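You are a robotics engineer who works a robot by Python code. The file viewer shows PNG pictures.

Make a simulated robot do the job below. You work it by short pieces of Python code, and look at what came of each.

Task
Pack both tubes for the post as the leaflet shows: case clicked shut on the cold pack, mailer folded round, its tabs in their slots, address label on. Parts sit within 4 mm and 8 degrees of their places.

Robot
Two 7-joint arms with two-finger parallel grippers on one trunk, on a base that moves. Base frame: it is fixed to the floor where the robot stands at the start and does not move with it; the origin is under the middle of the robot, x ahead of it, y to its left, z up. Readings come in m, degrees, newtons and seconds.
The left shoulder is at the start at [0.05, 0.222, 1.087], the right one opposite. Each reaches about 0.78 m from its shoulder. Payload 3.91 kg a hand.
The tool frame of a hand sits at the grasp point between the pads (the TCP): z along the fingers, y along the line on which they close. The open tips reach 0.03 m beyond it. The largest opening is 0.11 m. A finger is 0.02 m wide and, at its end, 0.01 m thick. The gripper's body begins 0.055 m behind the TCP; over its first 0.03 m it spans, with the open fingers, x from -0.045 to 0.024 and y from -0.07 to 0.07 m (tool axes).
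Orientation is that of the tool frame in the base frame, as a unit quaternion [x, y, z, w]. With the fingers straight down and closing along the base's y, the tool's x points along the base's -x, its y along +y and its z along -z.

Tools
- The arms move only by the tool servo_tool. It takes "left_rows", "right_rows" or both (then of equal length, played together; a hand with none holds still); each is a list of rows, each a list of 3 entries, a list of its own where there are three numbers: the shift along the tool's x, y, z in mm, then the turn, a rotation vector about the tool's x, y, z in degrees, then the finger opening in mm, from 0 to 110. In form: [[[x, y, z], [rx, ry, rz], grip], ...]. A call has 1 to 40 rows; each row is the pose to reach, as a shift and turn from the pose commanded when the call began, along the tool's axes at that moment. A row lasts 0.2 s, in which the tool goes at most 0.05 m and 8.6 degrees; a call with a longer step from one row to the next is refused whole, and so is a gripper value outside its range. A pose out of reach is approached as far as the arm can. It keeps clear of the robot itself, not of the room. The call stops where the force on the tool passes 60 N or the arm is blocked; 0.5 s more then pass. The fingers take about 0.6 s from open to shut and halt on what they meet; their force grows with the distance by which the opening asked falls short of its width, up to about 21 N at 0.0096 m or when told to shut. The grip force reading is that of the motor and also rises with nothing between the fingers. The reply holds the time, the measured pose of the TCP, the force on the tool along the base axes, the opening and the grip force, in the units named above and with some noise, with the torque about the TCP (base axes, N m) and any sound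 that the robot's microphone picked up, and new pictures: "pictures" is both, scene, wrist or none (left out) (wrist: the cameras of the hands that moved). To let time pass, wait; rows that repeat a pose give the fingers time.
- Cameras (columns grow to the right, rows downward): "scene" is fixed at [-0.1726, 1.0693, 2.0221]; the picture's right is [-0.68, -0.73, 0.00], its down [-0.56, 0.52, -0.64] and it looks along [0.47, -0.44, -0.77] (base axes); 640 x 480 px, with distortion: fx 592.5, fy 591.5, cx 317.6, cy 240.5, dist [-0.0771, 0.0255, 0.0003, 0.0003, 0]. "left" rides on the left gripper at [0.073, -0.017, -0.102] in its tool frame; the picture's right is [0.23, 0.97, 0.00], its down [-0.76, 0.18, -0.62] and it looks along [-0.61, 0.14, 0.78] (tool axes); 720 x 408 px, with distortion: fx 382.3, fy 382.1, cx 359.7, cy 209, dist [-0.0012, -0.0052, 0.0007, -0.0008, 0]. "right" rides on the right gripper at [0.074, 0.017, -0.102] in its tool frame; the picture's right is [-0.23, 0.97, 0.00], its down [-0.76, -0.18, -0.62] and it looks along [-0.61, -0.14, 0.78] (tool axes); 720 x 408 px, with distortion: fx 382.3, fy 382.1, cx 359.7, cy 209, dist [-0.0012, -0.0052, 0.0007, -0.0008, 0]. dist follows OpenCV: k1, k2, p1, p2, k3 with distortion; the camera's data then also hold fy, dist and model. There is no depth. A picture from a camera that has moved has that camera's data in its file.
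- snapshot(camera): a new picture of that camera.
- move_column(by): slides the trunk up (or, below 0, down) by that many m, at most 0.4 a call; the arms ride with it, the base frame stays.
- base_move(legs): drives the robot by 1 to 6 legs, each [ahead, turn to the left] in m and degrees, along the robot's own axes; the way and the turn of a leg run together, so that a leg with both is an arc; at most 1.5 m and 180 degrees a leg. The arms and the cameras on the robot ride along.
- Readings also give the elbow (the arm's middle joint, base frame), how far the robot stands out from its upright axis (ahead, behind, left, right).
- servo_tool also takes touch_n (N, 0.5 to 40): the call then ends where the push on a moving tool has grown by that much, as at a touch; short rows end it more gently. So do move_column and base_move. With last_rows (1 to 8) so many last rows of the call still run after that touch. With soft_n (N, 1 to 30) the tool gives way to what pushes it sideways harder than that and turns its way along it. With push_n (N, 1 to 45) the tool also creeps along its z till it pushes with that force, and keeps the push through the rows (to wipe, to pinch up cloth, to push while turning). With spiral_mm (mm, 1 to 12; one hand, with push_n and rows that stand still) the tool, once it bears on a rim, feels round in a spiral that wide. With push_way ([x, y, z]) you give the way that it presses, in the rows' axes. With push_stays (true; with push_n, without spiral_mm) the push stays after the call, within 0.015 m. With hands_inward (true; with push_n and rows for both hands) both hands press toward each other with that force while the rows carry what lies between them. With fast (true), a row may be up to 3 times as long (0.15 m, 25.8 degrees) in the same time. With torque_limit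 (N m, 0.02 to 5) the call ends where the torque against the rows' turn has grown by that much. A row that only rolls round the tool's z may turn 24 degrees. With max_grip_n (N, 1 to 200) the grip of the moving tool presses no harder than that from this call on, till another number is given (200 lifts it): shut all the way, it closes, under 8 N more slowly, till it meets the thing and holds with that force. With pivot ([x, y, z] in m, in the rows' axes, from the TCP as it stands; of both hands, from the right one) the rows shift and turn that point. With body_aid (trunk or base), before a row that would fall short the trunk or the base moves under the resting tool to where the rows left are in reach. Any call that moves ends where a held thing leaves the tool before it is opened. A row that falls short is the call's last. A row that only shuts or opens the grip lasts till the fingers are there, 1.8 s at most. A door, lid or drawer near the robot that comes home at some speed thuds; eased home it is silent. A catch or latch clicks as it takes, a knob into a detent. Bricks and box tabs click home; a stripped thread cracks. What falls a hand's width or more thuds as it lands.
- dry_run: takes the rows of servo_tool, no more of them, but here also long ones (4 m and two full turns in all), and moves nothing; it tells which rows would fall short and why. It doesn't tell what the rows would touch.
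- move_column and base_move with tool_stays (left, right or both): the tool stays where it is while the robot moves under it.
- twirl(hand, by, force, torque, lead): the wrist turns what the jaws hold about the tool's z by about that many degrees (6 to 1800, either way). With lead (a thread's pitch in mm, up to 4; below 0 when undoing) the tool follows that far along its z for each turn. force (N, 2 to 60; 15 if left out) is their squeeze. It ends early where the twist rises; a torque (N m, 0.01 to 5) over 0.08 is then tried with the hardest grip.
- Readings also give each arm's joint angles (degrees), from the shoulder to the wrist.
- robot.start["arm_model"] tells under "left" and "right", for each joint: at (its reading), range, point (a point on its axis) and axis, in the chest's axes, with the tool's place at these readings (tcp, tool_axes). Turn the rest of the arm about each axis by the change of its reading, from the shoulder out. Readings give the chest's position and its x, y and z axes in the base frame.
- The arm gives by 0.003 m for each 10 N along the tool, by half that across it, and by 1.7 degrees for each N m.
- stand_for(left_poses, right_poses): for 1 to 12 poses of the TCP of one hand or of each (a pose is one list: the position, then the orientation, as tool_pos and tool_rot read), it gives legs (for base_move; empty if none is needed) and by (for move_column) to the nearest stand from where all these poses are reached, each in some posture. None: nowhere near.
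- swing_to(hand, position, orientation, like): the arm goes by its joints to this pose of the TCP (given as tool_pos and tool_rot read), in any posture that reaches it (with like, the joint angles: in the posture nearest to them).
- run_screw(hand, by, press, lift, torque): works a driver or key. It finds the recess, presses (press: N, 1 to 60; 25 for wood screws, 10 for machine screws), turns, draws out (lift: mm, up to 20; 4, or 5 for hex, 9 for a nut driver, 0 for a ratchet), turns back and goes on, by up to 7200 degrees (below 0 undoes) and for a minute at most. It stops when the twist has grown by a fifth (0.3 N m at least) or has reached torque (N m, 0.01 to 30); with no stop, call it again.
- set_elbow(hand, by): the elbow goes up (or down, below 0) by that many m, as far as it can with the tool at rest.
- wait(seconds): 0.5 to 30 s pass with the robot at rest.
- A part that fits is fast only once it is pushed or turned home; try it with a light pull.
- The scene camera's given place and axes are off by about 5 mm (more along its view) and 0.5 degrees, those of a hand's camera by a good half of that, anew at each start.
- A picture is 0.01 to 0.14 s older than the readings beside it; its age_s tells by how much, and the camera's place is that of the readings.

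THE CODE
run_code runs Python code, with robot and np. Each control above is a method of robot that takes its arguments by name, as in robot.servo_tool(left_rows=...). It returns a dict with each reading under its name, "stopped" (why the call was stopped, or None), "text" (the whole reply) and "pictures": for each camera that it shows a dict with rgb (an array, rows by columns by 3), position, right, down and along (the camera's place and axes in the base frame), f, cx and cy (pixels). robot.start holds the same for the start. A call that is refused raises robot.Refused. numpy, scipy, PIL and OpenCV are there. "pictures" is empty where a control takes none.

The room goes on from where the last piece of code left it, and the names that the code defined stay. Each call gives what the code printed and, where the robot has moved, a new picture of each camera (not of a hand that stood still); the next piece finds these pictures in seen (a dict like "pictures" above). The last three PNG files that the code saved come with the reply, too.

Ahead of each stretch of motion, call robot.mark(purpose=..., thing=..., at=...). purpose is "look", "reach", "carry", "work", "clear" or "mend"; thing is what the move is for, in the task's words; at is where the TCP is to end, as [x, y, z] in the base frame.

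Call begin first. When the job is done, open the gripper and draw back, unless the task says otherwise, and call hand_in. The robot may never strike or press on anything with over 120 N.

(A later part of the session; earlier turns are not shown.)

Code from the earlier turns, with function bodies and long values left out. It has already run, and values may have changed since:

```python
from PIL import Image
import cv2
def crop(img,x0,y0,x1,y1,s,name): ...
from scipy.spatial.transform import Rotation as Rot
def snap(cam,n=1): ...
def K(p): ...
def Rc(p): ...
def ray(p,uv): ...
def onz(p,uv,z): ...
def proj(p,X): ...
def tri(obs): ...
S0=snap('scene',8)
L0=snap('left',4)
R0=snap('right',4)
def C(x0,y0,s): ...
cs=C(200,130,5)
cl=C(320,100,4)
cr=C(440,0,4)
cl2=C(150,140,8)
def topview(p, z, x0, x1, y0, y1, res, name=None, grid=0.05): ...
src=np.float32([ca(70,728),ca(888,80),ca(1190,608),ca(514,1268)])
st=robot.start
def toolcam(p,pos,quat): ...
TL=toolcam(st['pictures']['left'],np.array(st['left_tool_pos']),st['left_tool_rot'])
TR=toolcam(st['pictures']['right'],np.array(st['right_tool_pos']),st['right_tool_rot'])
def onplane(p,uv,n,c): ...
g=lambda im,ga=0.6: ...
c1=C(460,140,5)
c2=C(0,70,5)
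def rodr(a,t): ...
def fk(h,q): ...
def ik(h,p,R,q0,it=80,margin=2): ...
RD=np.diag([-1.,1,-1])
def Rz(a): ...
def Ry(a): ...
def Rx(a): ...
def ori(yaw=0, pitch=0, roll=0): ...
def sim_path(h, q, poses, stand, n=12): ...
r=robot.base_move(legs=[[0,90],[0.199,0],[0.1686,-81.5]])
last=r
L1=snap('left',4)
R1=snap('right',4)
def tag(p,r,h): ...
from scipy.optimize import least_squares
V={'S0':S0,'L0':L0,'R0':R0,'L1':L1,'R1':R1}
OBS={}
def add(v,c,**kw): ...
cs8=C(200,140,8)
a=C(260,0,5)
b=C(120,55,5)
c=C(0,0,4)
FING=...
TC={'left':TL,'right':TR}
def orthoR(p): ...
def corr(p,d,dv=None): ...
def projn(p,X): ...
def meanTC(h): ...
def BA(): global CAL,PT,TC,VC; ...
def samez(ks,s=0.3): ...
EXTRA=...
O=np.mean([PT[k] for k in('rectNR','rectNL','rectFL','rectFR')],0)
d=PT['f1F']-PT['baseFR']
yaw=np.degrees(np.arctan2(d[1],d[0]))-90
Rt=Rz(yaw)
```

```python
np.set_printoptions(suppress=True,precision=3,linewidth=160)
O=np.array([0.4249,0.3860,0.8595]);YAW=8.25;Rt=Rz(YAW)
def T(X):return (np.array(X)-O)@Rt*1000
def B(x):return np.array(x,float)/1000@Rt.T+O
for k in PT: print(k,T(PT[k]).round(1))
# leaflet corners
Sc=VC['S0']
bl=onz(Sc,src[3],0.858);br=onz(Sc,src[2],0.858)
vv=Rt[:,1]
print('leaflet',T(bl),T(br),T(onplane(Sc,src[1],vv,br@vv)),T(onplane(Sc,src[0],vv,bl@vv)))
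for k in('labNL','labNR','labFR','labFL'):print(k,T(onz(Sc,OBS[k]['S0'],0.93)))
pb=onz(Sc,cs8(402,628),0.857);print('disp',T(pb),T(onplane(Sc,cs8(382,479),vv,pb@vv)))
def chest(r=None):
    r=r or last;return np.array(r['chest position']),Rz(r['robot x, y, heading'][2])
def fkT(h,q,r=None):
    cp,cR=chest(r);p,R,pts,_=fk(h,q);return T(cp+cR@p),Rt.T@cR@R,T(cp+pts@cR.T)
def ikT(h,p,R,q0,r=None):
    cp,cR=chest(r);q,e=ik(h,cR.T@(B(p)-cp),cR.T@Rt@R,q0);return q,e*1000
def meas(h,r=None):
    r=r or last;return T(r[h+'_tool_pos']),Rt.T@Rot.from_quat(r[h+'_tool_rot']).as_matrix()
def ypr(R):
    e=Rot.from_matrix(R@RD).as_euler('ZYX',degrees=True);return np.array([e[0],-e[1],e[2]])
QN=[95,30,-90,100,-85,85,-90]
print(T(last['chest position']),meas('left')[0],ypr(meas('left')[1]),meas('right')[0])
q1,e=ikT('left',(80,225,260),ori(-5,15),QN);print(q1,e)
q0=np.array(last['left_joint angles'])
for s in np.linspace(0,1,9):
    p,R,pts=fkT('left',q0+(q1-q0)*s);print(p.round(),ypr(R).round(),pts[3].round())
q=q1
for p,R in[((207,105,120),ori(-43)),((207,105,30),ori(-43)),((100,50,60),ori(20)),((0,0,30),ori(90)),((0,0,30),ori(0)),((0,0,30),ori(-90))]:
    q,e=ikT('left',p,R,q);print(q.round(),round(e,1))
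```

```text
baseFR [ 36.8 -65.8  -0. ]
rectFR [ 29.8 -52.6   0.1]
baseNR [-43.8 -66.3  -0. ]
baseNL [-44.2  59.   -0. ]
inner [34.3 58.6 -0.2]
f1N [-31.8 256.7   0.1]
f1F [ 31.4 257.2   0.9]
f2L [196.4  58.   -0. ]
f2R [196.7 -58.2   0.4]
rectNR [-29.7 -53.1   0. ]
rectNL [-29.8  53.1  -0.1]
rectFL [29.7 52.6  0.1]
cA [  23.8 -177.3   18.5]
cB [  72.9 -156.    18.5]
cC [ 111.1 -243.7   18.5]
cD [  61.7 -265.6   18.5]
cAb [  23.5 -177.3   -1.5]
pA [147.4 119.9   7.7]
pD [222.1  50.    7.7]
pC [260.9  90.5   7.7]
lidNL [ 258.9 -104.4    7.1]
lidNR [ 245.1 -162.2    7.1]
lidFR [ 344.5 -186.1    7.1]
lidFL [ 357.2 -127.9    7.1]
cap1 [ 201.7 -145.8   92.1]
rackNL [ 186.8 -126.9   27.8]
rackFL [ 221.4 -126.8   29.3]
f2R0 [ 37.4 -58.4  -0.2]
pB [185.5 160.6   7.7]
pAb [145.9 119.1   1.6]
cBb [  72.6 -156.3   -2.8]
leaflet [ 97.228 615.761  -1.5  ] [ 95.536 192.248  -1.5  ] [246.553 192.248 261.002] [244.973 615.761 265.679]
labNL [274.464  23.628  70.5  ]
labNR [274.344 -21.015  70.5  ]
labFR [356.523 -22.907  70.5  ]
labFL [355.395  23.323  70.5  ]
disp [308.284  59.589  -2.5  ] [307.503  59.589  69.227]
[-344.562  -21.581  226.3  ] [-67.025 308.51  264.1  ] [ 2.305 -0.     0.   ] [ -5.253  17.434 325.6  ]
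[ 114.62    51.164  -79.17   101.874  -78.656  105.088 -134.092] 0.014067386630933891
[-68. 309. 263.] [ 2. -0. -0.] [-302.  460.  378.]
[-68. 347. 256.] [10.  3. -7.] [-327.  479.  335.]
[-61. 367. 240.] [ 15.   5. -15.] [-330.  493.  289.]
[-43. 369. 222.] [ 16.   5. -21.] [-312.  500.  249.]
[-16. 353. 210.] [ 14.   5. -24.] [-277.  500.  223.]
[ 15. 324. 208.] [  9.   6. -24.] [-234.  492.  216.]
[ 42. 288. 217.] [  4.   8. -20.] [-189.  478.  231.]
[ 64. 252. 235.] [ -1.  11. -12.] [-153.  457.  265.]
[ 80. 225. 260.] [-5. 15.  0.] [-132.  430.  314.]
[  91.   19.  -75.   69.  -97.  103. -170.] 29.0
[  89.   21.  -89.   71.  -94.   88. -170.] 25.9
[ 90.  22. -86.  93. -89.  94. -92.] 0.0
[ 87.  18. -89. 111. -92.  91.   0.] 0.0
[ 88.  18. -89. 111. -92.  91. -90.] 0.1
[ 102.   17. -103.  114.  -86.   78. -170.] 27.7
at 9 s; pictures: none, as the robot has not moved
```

```python
CMD={}
def quatB(R):return Rot.from_matrix(Rt@R).as_quat().tolist()
def show(r=None,hs=('left','right')):
    r=r or last
    print('t',r['t'],'stopped',r['stopped'],'chest',T(r['chest position']).round())
    for h in hs:
        p,R=meas(h,r);pf,Rf,_=fkT(h,r[h+'_joint angles'],r)
        print(h,p.round(1),ypr(R).round(1),'fk',pf.round(1),'F',(np.array(r[h+'_wrist_force'])@Rt).round(1),'M',(np.array(r[h+'_wrist_torque'])@Rt).round(2),'open',r[h+'_opening'],r[h+'_finger_force'],'q',np.round(r[h+'_joint angles']))
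    known=set(st.keys())
    for k in r:
        if k not in known:print(k,':',r[k])
def mark(purpose,thing,p):robot.mark(purpose=purpose,thing=thing,at=B(p).round(4).tolist())
def swing(h,p,R,like):
    global last
    last=robot.swing_to(hand=h,position=B(p).tolist(),orientation=quatB(R),like=[float(x) for x in like])
    CMD[h]=[np.array(p,float),R,CMD[h][2]];show(hs=[h])
for h in('left','right'):CMD[h]=[*meas(h),110]
p,R=(100,255,275),ori(10,25)
q1,e=ikT('left',p,R,QN);print(q1,e)
for s in np.linspace(0,1,7):
    pp,RR,pts=fkT('left',q0+(q1-q0)*s);print(pp.round(),ypr(RR).round(),pts[3].round())
mark('reach','cold pack',(204,105,30))
swing('left',p,R,q1)
def view(name,h,n=3):
    V[name]=tag(snap(h,n),last,h);VC[name]=corr(V[name],CAL[h]);return VC[name]
p=view('L2','left',5)
crop(p['rgb'][::-1,::-1],0,80,560,408,2.8,'a.png')
```

```text
[ 117.677   53.865  -81.702  103.303  -87.953  102.357 -123.637] 0.0017434376877820653
[-68. 309. 263.] [ 2. -0. -0.] [-302.  460.  378.]
[-65. 360. 252.] [14.  5. -9.] [-332.  484.  322.]
[-46. 380. 228.] [ 21.   6. -17.] [-323.  498.  265.]
[ -9. 367. 211.] [ 21.   7. -21.] [-283.  500.  228.]
[ 35. 332. 213.] [ 18.  10. -20.] [-227.  491.  224.]
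[ 73. 288. 235.] [ 14.  16. -13.] [-175.  470.  256.]
[100. 255. 275.] [10. 25.  0.] [-146.  438.  318.]
t 13.3 stopped None chest [-344.  -22.  226.]
left [100.4 255.3 275.6] [10.  24.9 -0. ] fk [ 99.4 254.8 275.2] F [-0.8 -0.8  0. ] M [-0.01 -0.04 -0.01] open 0.11 0.0 q [ 116.   54.  -79.  104.  -89.  104. -124.]
at 13 s; pictures: scene, left, a.png
```

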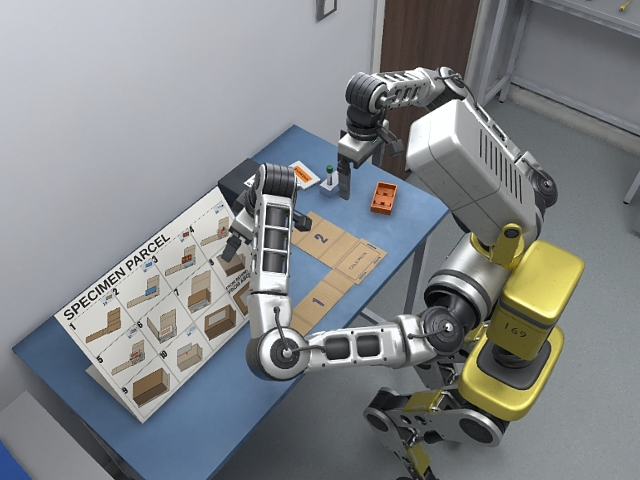

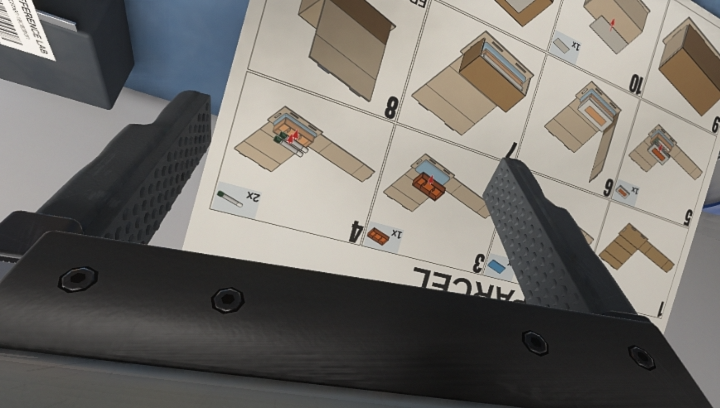

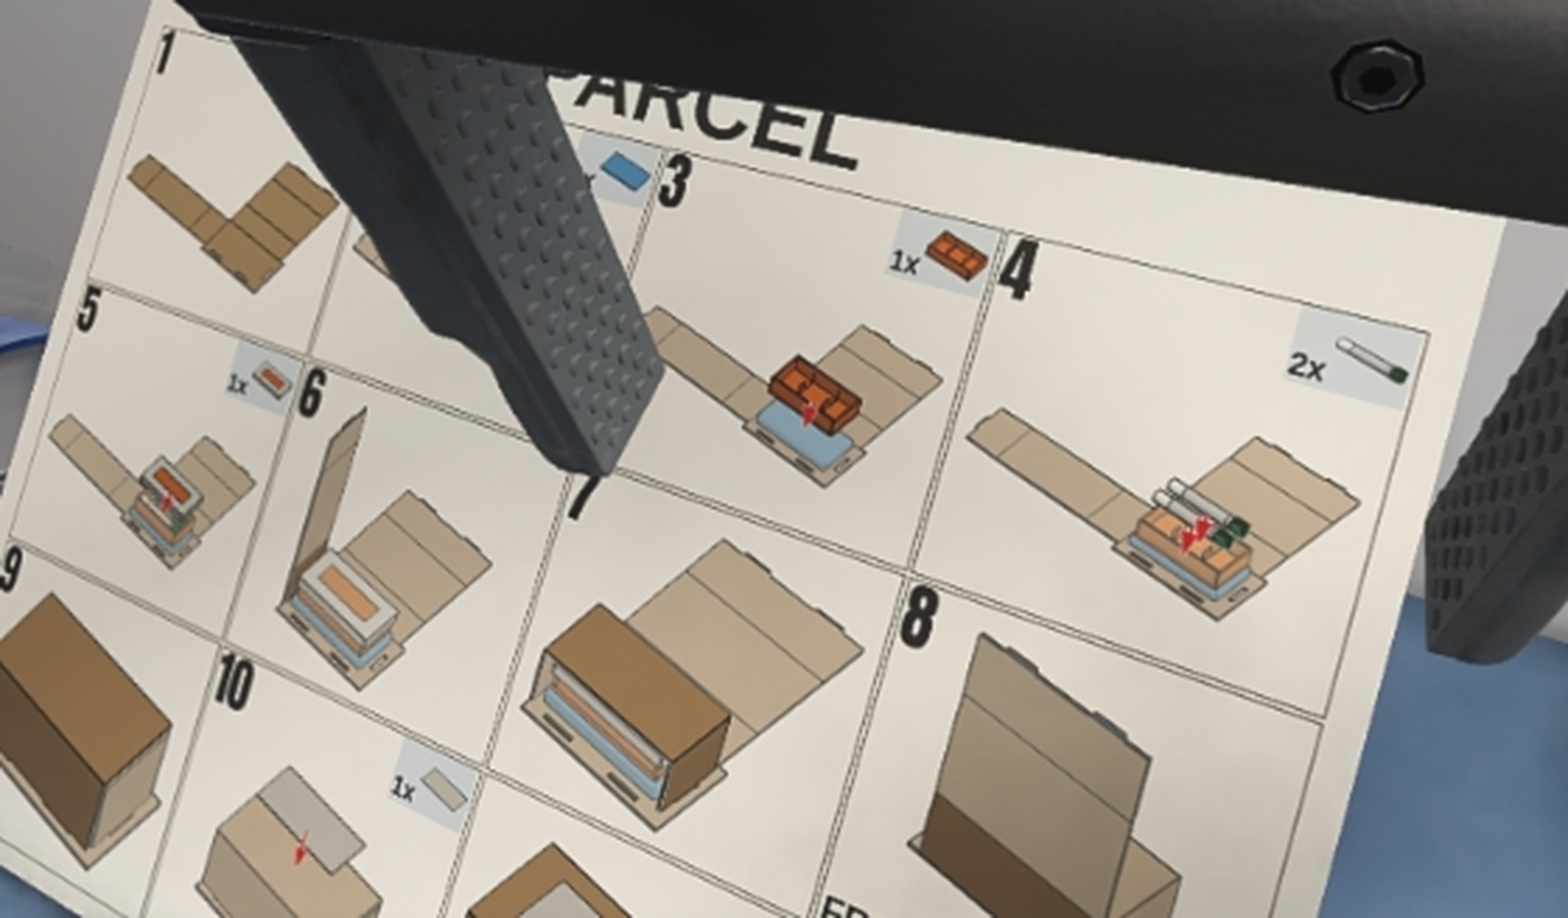

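```python
im=VC['L2']['rgb'][::-1,::-1]
crop(im,330,170,520,320,7,'a.png')
crop(im,80,160,350,400,5,'b.png')
crop(g(im),560,280,720,408,7,'c.png')
```

```text
at 13 s; pictures: a.png, b.png, c.png
```

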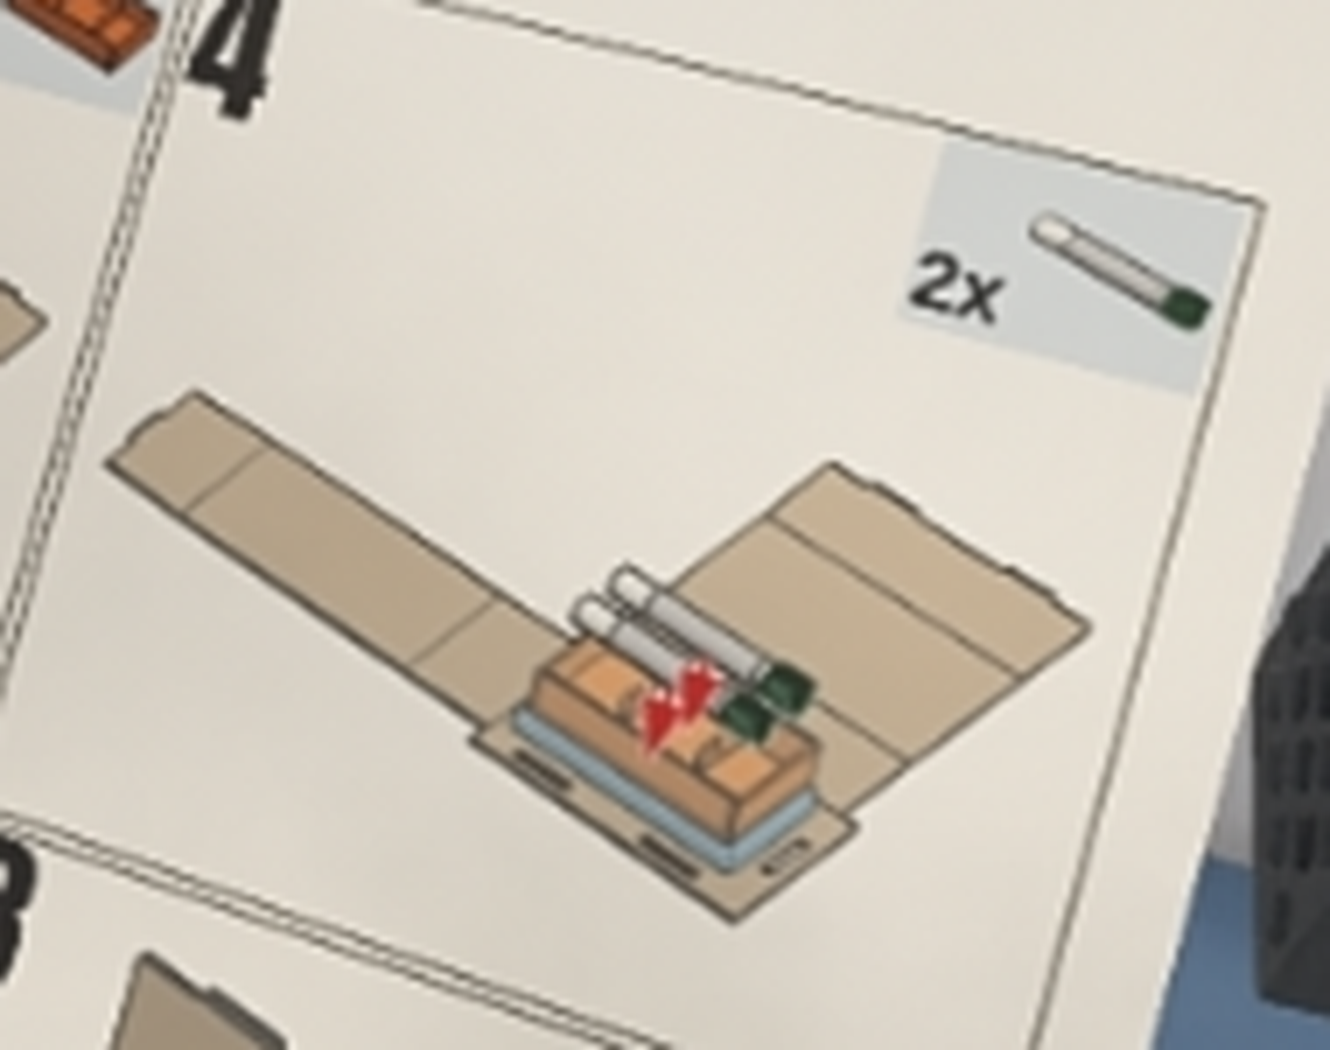

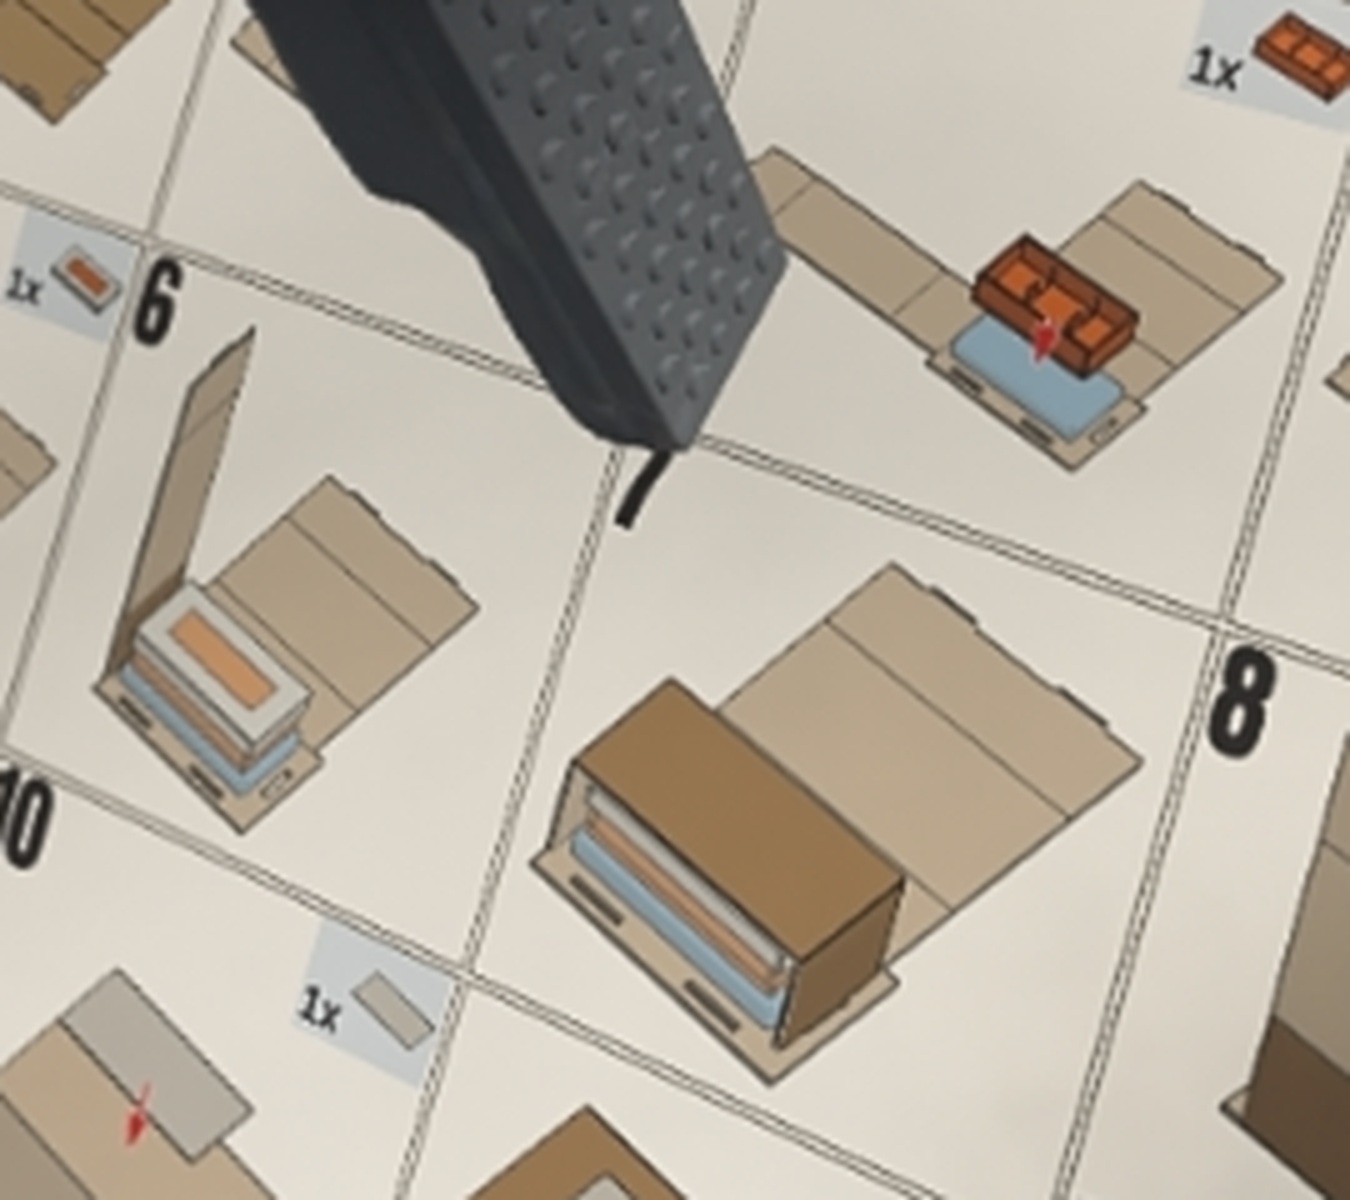

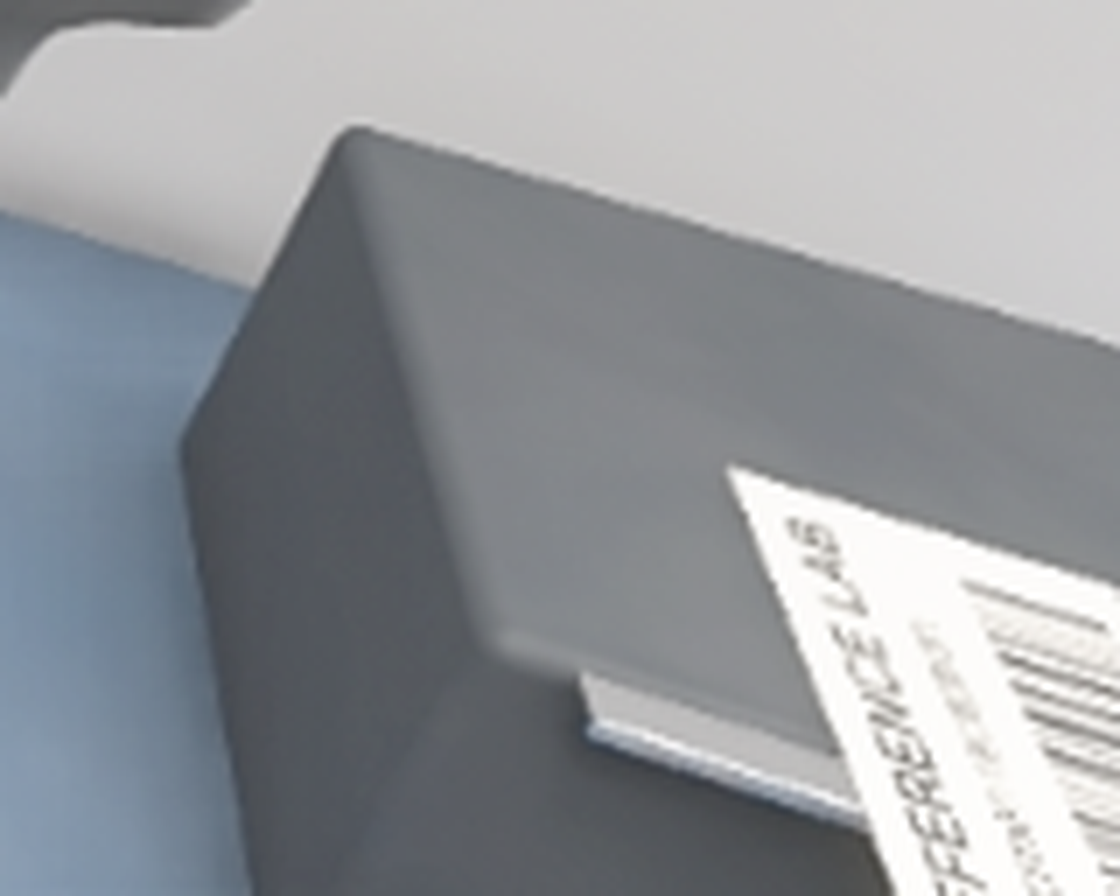

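```python
from scipy.spatial import cKDTree
from scipy.interpolate import PchipInterpolator
def boxpts(x0,x1,y0,y1,z0,z1,s=5):
    gx,gy,gz=[np.linspace(a,b,max(2,int(np.ceil(abs(b-a)/s))+1)) for a,b in((x0,x1),(y0,y1),(z0,z1))]
    X,Y,Z=np.meshgrid(gx,gy,gz,indexing='ij');m=np.ones(X.shape,bool);m[1:-1,1:-1,1:-1]=False
    return np.c_[X[m],Y[m],Z[m]]
def cylpts(a,b,r,s=8):
    a=np.array(a,float);b=np.array(b,float);d=b-a;L=np.linalg.norm(d);d/=L;e1=np.cross(d,[.3,.5,.8]);e1/=np.linalg.norm(e1);e2=np.cross(d,e1)
    th=np.linspace(0,2*np.pi,max(8,int(2*np.pi*r/s)),endpoint=False);ring=np.outer(np.cos(th),e1)+np.outer(np.sin(th),e2)
    return np.vstack([a+d*t+ring*r for t in np.linspace(0,L,int(L/s)+2)]+[c+ring*r*k for c in(a,b) for k in(.1,.4,.7)])
def fingerpts(g_):
    o=[]
    for s in(1,-1):o+=[boxpts(-10,10,s*g_/2,s*(g_/2+10),0,30,3),boxpts(-10,10,s*g_/2,s*(g_/2+15),-42,0,4),boxpts(-11,11,s*g_/2,s*(g_/2+19),-58,-42)]
    return np.vstack(o)
BODY={h:np.vstack([boxpts(-45,24,-56,56,-105,-55,6),cylpts((0,0,-105),(0,0,-165),33),boxpts(62,100,s*0,s*38,-130,-92,6)]) for h,s in(('left',-1),('right',1))}
def armpts(h,q):
    cp,cR=chest();p,R,pts,ax=fk(h,q);P_=T(cp+pts@cR.T);A=ax@cR.T@Rt
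    return np.vstack([cylpts(P_[5]-45*A[5],P_[5]+45*A[5],36),cylpts(P_[3],P_[5],40,10),cylpts(P_[3]-55*A[3],P_[3]+55*A[3],55,12)])
leaf=np.array([[96+150*s,v,262*s] for s in np.linspace(0,1,50) for v in np.linspace(192,616,70)]+[[246+150*s,192,262*(1-s)] for s in np.linspace(0,1,50)])
OBST={'leaflet':leaf,'disp':boxpts(300,420,-60,60,0,80),'label':boxpts(268,355,-23,23,70,80),'rack':boxpts(186,222,-214,-126,0,29),'tube1':cylpts((203,-146,0),(203,-146,92),8,4),'tube2':cylpts((203,-195,0),(203,-195,92),8,4)}
def clear(paths,skip=(),verbose=True,q0=None):
    # paths: {hand:[(p,R,g),...]}
    n=max(len(v) for v in paths.values());q={h:np.array((q0 or {}).get(h,last[h+'_joint angles'])) for h in('left','right')};best={};trees={k:cKDTree(v) for k,v in OBST.items() if k not in skip}
    def upd(k,d,i):
        if k not in best or d<best[k][0]:best[k]=(round(float(d),1),i)
    for i in range(n):
        cloud={}
        for h in q:
            p,R,g_=paths[h][i] if h in paths else CMD[h]
            q[h],e=ikT(h,p,R,q[h])
            parts={'fing':fingerpts(g_)@R.T+p,'body':BODY[h]@R.T+p,'arm':armpts(h,q[h])};cloud[h]=np.vstack(list(parts.values()))
            if h in paths:
                upd(h[0]+' -ikerr',-e,i)
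                for pn,pp in parts.items():
                    m=pp[:,0]>-92
                    if m.any():upd(h[0]+' '+pn+'/table',pp[m,2].min()+2.5,i)
                    for k,t in trees.items():upd(h[0]+' '+pn+'/'+k,t.query(pp,distance_upper_bound=60)[0].min(),i)
        upd('hands',cKDTree(cloud['left']).query(cloud['right'],distance_upper_bound=100)[0].min(),i)
    if verbose:print({k:v for k,v in best.items() if v[0]<50},{h:q[h].round().tolist() for h in paths})
    return q
def path(h,wps,v=35,w=8.0,n=None,start=None,ease=True):
    # smooth path through waypoints (p,R,grip); returns list of poses, one for each row
    s0=start or CMD[h];W=[s0]
    for p,R,g_ in wps:W.append((W[-1][0] if p is None else np.array(p,float),W[-1][1] if R is None else R,W[-1][2] if g_ is None else g_))
    d=[max(np.linalg.norm(b[0]-a[0])/v,np.degrees(Rot.from_matrix(b[1]@a[1].T).magnitude())/w,0.05) for a,b in zip(W,W[1:])]
    t=np.r_[0,np.cumsum(d)];Q=[Rot.from_matrix(x[1]).as_quat() for x in W]
    for i in range(1,len(Q)):
        if Q[i]@Q[i-1]<0:Q[i]=-Q[i]
    fp=PchipInterpolator(t,[x[0] for x in W]);fq=PchipInterpolator(t,Q);fg=PchipInterpolator(t,[x[2] for x in W])
    tt=np.linspace(0,t[-1],400);pp=fp(tt);rr=Rot.from_quat(fq(tt))
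    ds=np.maximum(np.linalg.norm(np.diff(pp,axis=0),axis=1)/v,np.degrees((rr[1:]*rr[:-1].inv()).magnitude())/w)+1e-9;S=np.r_[0,np.cumsum(ds)]
    N=n or int(np.ceil(S[-1]+(1.6 if ease else 0)));wt=np.ones(N)
    if ease and N>=4:wt[0]=.5;wt[-2]=.65;wt[-1]=.25
    elif ease and N>=2:wt[-1]=.5
    ti=np.interp(np.cumsum(wt)/wt.sum()*S[-1],S,tt)
    return [(fp(x),Rot.from_quat(fq(x)).as_matrix(),float(np.clip(fg(x),0,110))) for x in ti]
def rows(h,P_):
    p0,R0,_=CMD[h]
    return [[(R0.T@(p-p0)).round(3).tolist(),np.degrees(Rot.from_matrix(R0.T@R).as_rotvec()).round(3).tolist(),round(float(g_),2)] for p,R,g_ in P_]
def blend(h,gain):
    p,R=meas(h);p0,R0,g_=CMD[h]
    CMD[h]=[p0+gain*(p-p0),Rot.from_rotvec(gain*Rot.from_matrix(R@R0.T).as_rotvec()).as_matrix()@R0,g_]
def run(paths,gain=0.25,**kw):
    global last
    last=robot.servo_tool(**{h+'_rows':rows(h,P_) for h,P_ in paths.items()},**kw)
    for h,P_ in paths.items():
        CMD[h]=list(P_[-1]);p,R=meas(h);print(h,'meas-cmd',(p-CMD[h][0]).round(1),np.degrees(Rot.from_matrix(R@CMD[h][1].T).as_rotvec()).round(2))
        blend(h,1 if last['stopped'] else gain)
    show(hs=list(paths));return last
def dry(paths):
    r=robot.dry_run(**{h+'_rows':rows(h,P_) for h,P_ in paths.items()});print(r['text'])
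def go(h,wps,v=35,w=8,n=None,**kw):return run({h:path(h,wps,v,w,n)},**kw)
PP=path('left',[((135,135,220),ori(70,8),100),((204,105.3,85),ori(137),82)])
print(len(PP));clear({'left':PP+path('left',[((204,105.3,29),None,None)],start=PP[-1])});dry({'left':PP})
```

```text
18
{'l -ikerr': (-0.1, 18), 'l fing/table': (1.5, 21), 'l body/leaflet': (15.6, 17), 'l body/disp': (41.0, 21), 'l body/label': (43.4, 21), 'l arm/leaflet': (30.6, 21), 'hands': (17.7, 3)} {'left': [92.0, 18.0, -95.0, 64.0, -86.0, 87.0, 1.0]}
every row is in reach
at 13 s; pictures: scene
```

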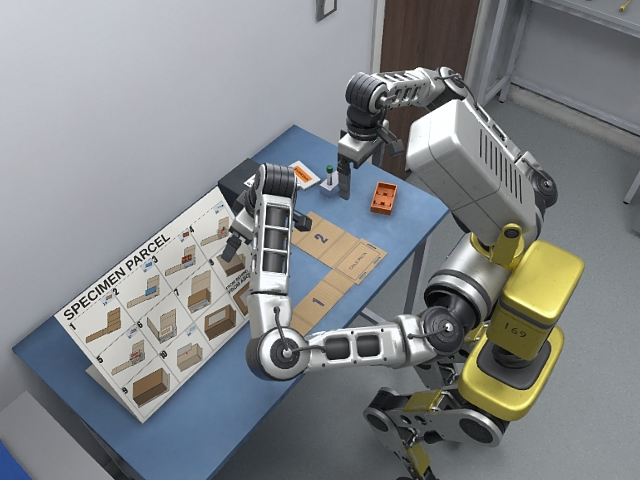

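```python
PL=path('left',[((140,130,215),ori(70,8),100),((207,102.5,70),ori(137),82)])
PR=path('right',[((67.4,-210.7,100),ori(-66.7),80)],n=len(PL))
clear({'left':PL,'right':PR});dry({'left':PL,'right':PR})
run({'left':PL,'right':PR})
view('L3','left');view('R3','right')
def tv(p,z,u0,u1,v0,v1,s=6,name=None,grid=10,polys=(),ga=1):
    # top view in the table frame (mm): up=+u, left=+v
    us=u1-(np.arange(int((u1-u0)*s))+.5)/s;vs=v1-(np.arange(int((v1-v0)*s))+.5)/s
    U,W_=np.meshgrid(us,vs,indexing='ij');X=B(np.c_[U.ravel(),W_.ravel(),np.full(U.size,z)]);uv=projn(p,X)
    dd=(X-p['position']);uv[(dd@p['along'])<0.45*np.linalg.norm(dd,axis=1)]=-10
    im=cv2.remap(g(p['rgb'],ga),uv[:,0].reshape(U.shape).astype(np.float32),uv[:,1].reshape(U.shape).astype(np.float32),cv2.INTER_CUBIC)
    ov=im.copy();px=lambda u,v:(int(round((v1-v)*s-.5)),int(round((u1-u)*s-.5)))
    gu=np.arange(np.ceil(u0/grid)*grid,u1,grid);gv=np.arange(np.ceil(v0/grid)*grid,v1,grid)
    for a in gu:cv2.line(ov,px(a,v0),px(a,v1),(255,255,0),1)
    for a in gv:cv2.line(ov,px(u0,a),px(u1,a),(255,255,0),1)
    im=cv2.addWeighted(im,.75,ov,.25,0)
    for a in gu:cv2.putText(im,'%d'%a,(2,px(a,0)[1]+4),0,.4,(255,0,0),1)
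    for a in gv:cv2.putText(im,'%d'%a,(px(0,a)[0]-10,12),0,.4,(255,0,0),1)
    for pl in polys:cv2.polylines(im,[np.array([px(*q[:2]) for q in pl])],True,(255,0,255),1,cv2.LINE_AA)
    if name:Image.fromarray(im).save(name)
    return im
def rect(c,yaw,L,W_,z=0):return np.array([[L/2,W_/2,0],[L/2,-W_/2,0],[-L/2,-W_/2,0],[-L/2,W_/2,0]])@Rz(yaw).T+[c[0],c[1],z]
tv(VC['L3'],7.7,130,280,30,180,6,'a.png',polys=[rect((204,105.3),137,102.5,56)])
tv(VC['R3'],18.5,0,140,-280,-140,7,'b.png',polys=[rect((67.4,-210.7),-66.7,96,54)])
```

```text
{'l -ikerr': (-0.1, 17), 'l fing/table': (42.5, 17), 'l body/leaflet': (20.9, 15), 'l arm/leaflet': (39.4, 17), 'r -ikerr': (-0.0, 17), 'hands': (43.2, 4)} {'left': [96.0, 17.0, -93.0, 63.0, -84.0, 91.0, -0.0], 'right': [103.0, 52.0, -93.0, 112.0, -80.0, 93.0, -51.0]}
every row is in reach
left meas-cmd [ 2.1 -0.8 -1.2] [-0.21  0.1   0.2 ]
right meas-cmd [0.6 0.3 0.2] [0.07 0.09 0.14]
t 17.4 stopped None chest [-344.  -22.  227.]
left [209.1 101.7  68.8] [137.2  -0.1   0.2] fk [207.9 103.1  68. ] F [ 0.3 -0.2  0.2] M [-0.02 -0.01  0.01] open 0.0811 0.0 q [ 102.   16. -106.   62.  -74.   85.   -2.]
right [  68.  -210.4  100.2] [-66.6  -0.1  -0.1] fk [  67.3 -210.    98.3] F [-0.1  0.7 -0.3] M [0.01 0.03 0.03] open 0.0819 0.1 q [ 114.   51. -108.  112.  -76.   86.  -52.]
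left joints allow a turn about the tool's z of : [170.0, -180.0]
right joints allow a turn about the tool's z of : [230.0, -120.0]
at 17 s; pictures: scene, right, left, a.png, b.png
```

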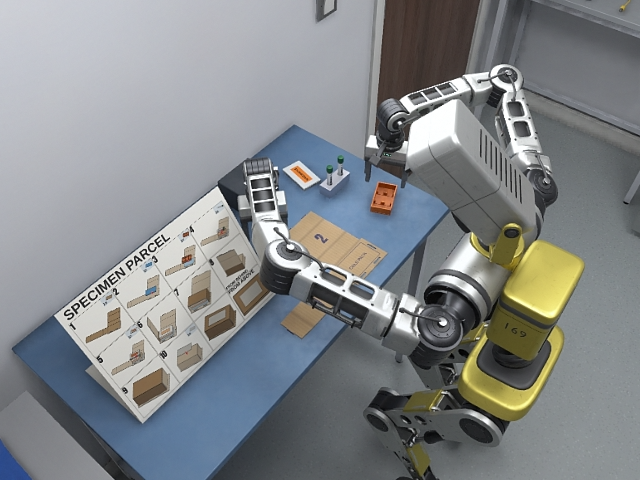

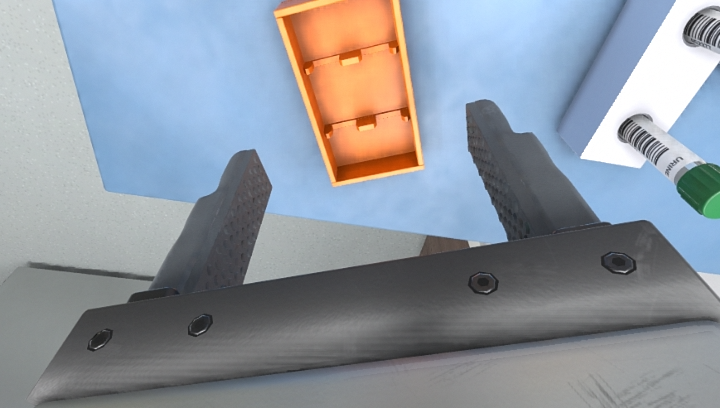

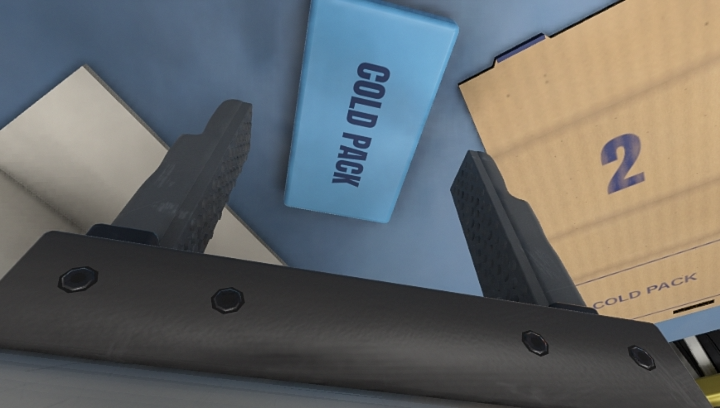

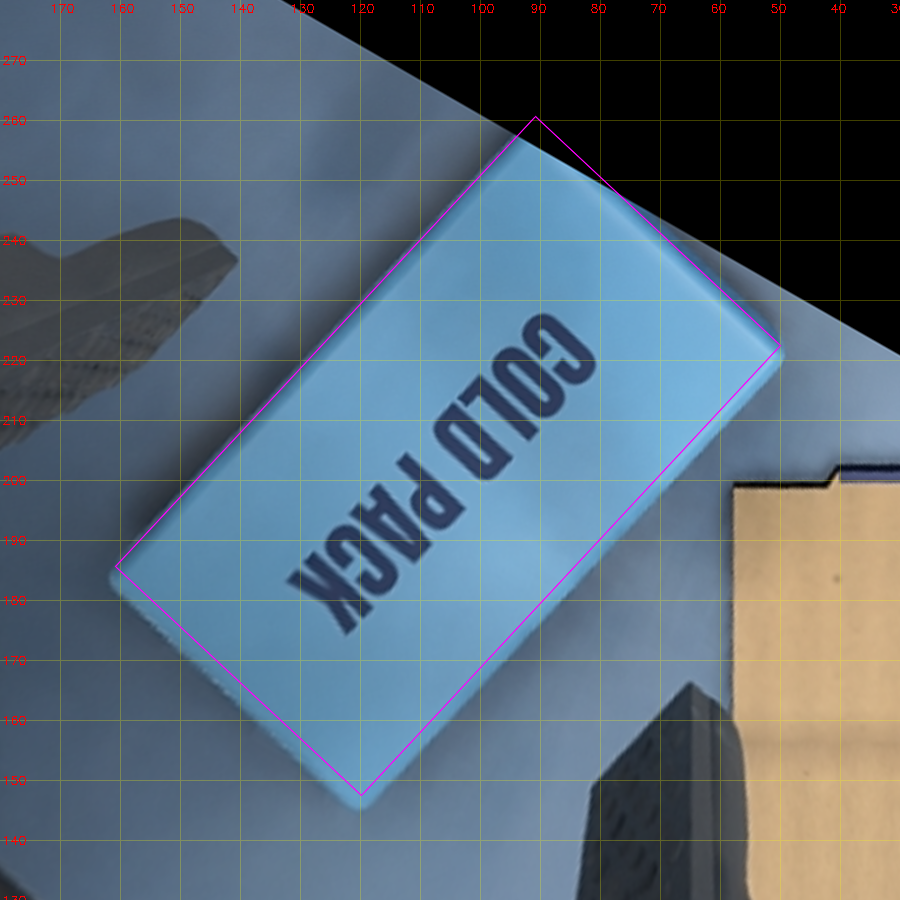

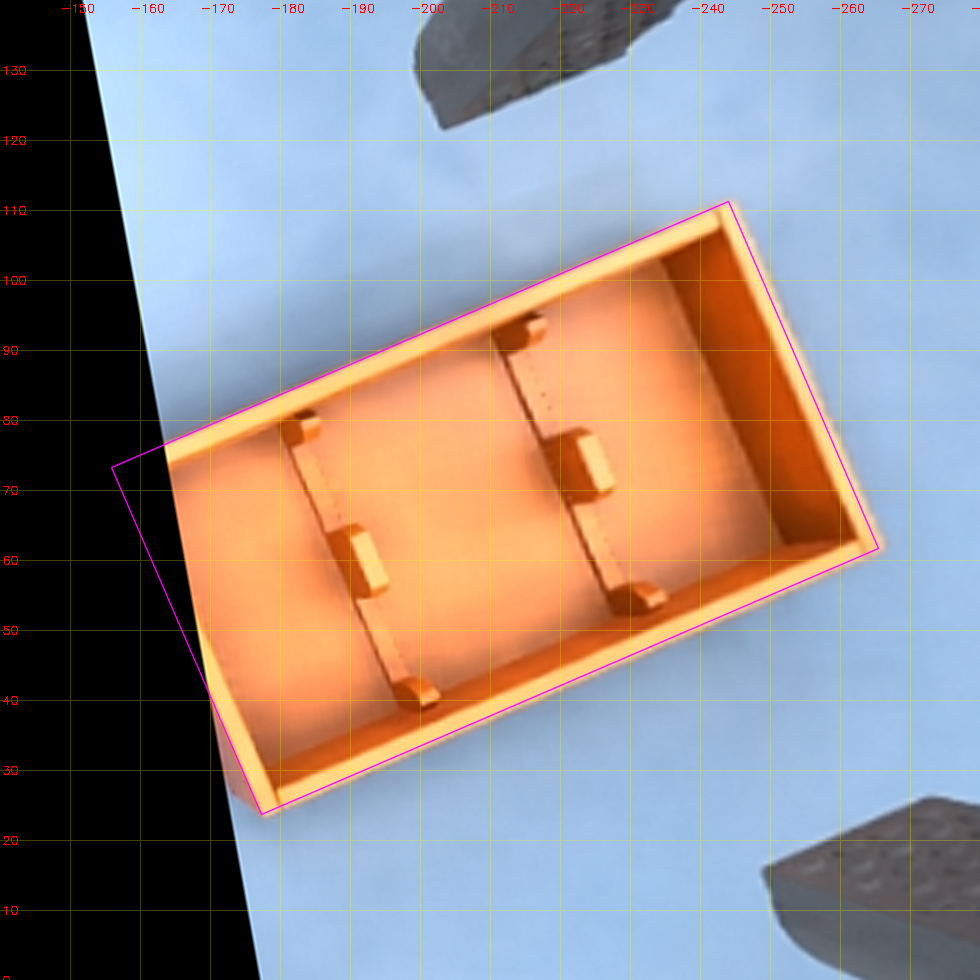

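```python
P_=path('left',[((204.5,104.2,29.5),ori(137),72)],v=14)
run({'left':P_})
if abs(last['left_wrist_force'][2])<3:
    p,R,_=CMD['left'];run({'left':[(p,R,40)]})
view('L4','left')
tv(VC['L4'],7.7,130,280,30,180,6,'a.png',polys=[rect((203.2,105.4),137,104,58)])
```

```text
left meas-cmd [-0.6  0.6  0.7] [-0.05  0.15 -0.05]
t 18.7 stopped None chest [-344.  -22.  226.]
left [203.9 104.8  30.2] [136.9   0.1   0.1] fk [203.2 105.2  30. ] F [ 0.8 -1.   1.9] M [ 0.08 -0.06  0.  ] open 0.0718 0.1 q [ 100.   17. -109.   65.  -74.   79.   -1.]
left joints allow a turn about the tool's z of : [170.0, -180.0]
left meas-cmd [-0.7  0.6  0.8] [ 0.06  0.07 -0.04]
t 19.5 stopped None chest [-344.  -22.  226.]
left [203.7 105.   30.5] [136.9   0.1   0. ] fk [203.1 104.8  30. ] F [-0.7  0.7  3.6] M [0.02 0.05 0.  ] open 0.057 21.3 q [ 100.   17. -109.   65.  -75.   79.   -0.]
left_mean force : [-0.23, -0.39, 2.67]
right_mean force : [0.22, -0.04, -0.16]
left joints allow a turn about the tool's z of : [170.0, -180.0]
at 20 s; pictures: scene, left, a.png
```

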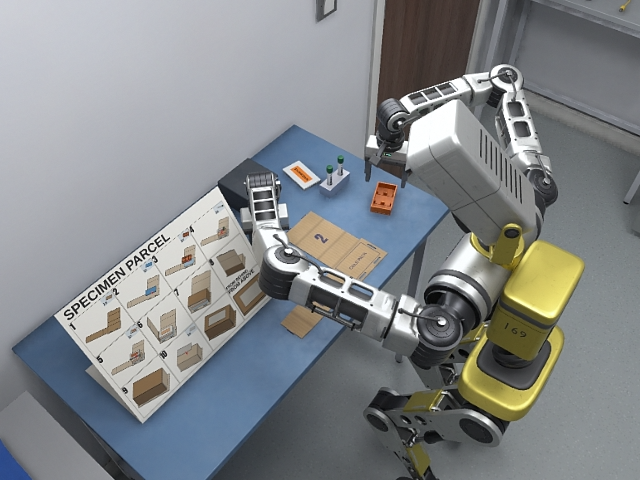

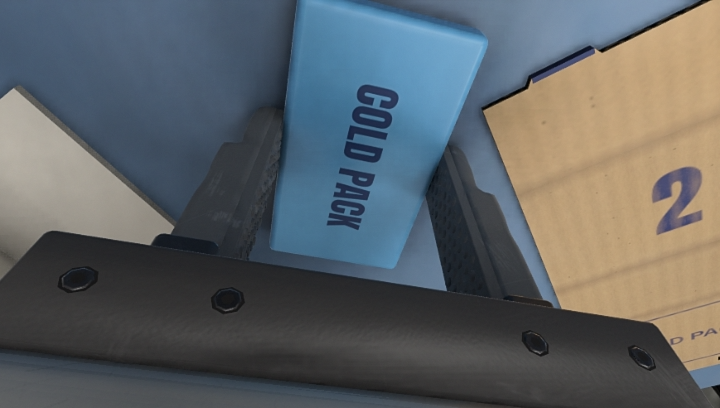

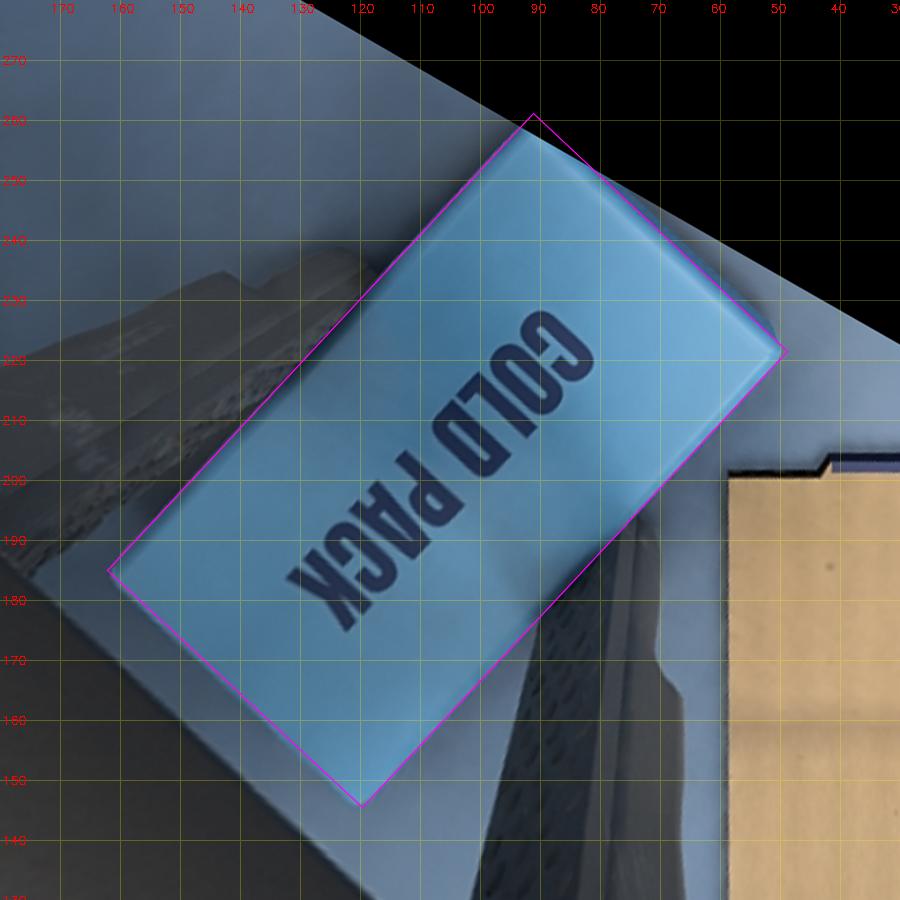

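```python
mark('carry','cold pack',(0,-0.6,33))
P_=path('left',[((190,95,62),ori(135),None),((25,12,66),ori(93),None),((0,-0.6,46),ori(90),None)],v=32)
clear({'left':P_})
run({'left':P_})
view('L5','left')
tv(VC['L5'],0,-70,70,-80,80,6,'a.png',polys=[rect((0,0),90,106,59.5),[(36.8,-65.8),(-43.8,-66.3),(-44.2,59)]])
tv(VC['L5'],7.7+15.7,-70,70,-80,80,6,'b.png',polys=[rect((0,0),90,104,58)])
```

```text
{'l -ikerr': (-0.1, 9), 'l fing/table': (16.9, 0), 'l body/leaflet': (28.4, 0), 'l arm/leaflet': (37.5, 0), 'hands': (14.5, 7)} {'left': [106.0, 16.0, -104.0, 111.0, -78.0, 76.0, -1.0]}
left meas-cmd [-0.4 -1.3  2.6] [-0.17 -0.15  0.1 ]
t 21.9 stopped None chest [-344.  -22.  227.]
left [-0.4 -1.9 48.6] [90.1 -0.2 -0.1] fk [ 0.  -0.5 47.3] F [-0.5  0.8 -0.4] M [ 0.04 -0.03  0.01] open 0.057 21.3 q [ 106.   16. -104.  111.  -79.   76.   -1.]
left joints allow a turn about the tool's z of : [170.0, -210.0]
at 22 s; pictures: scene, left, a.png, b.png
```

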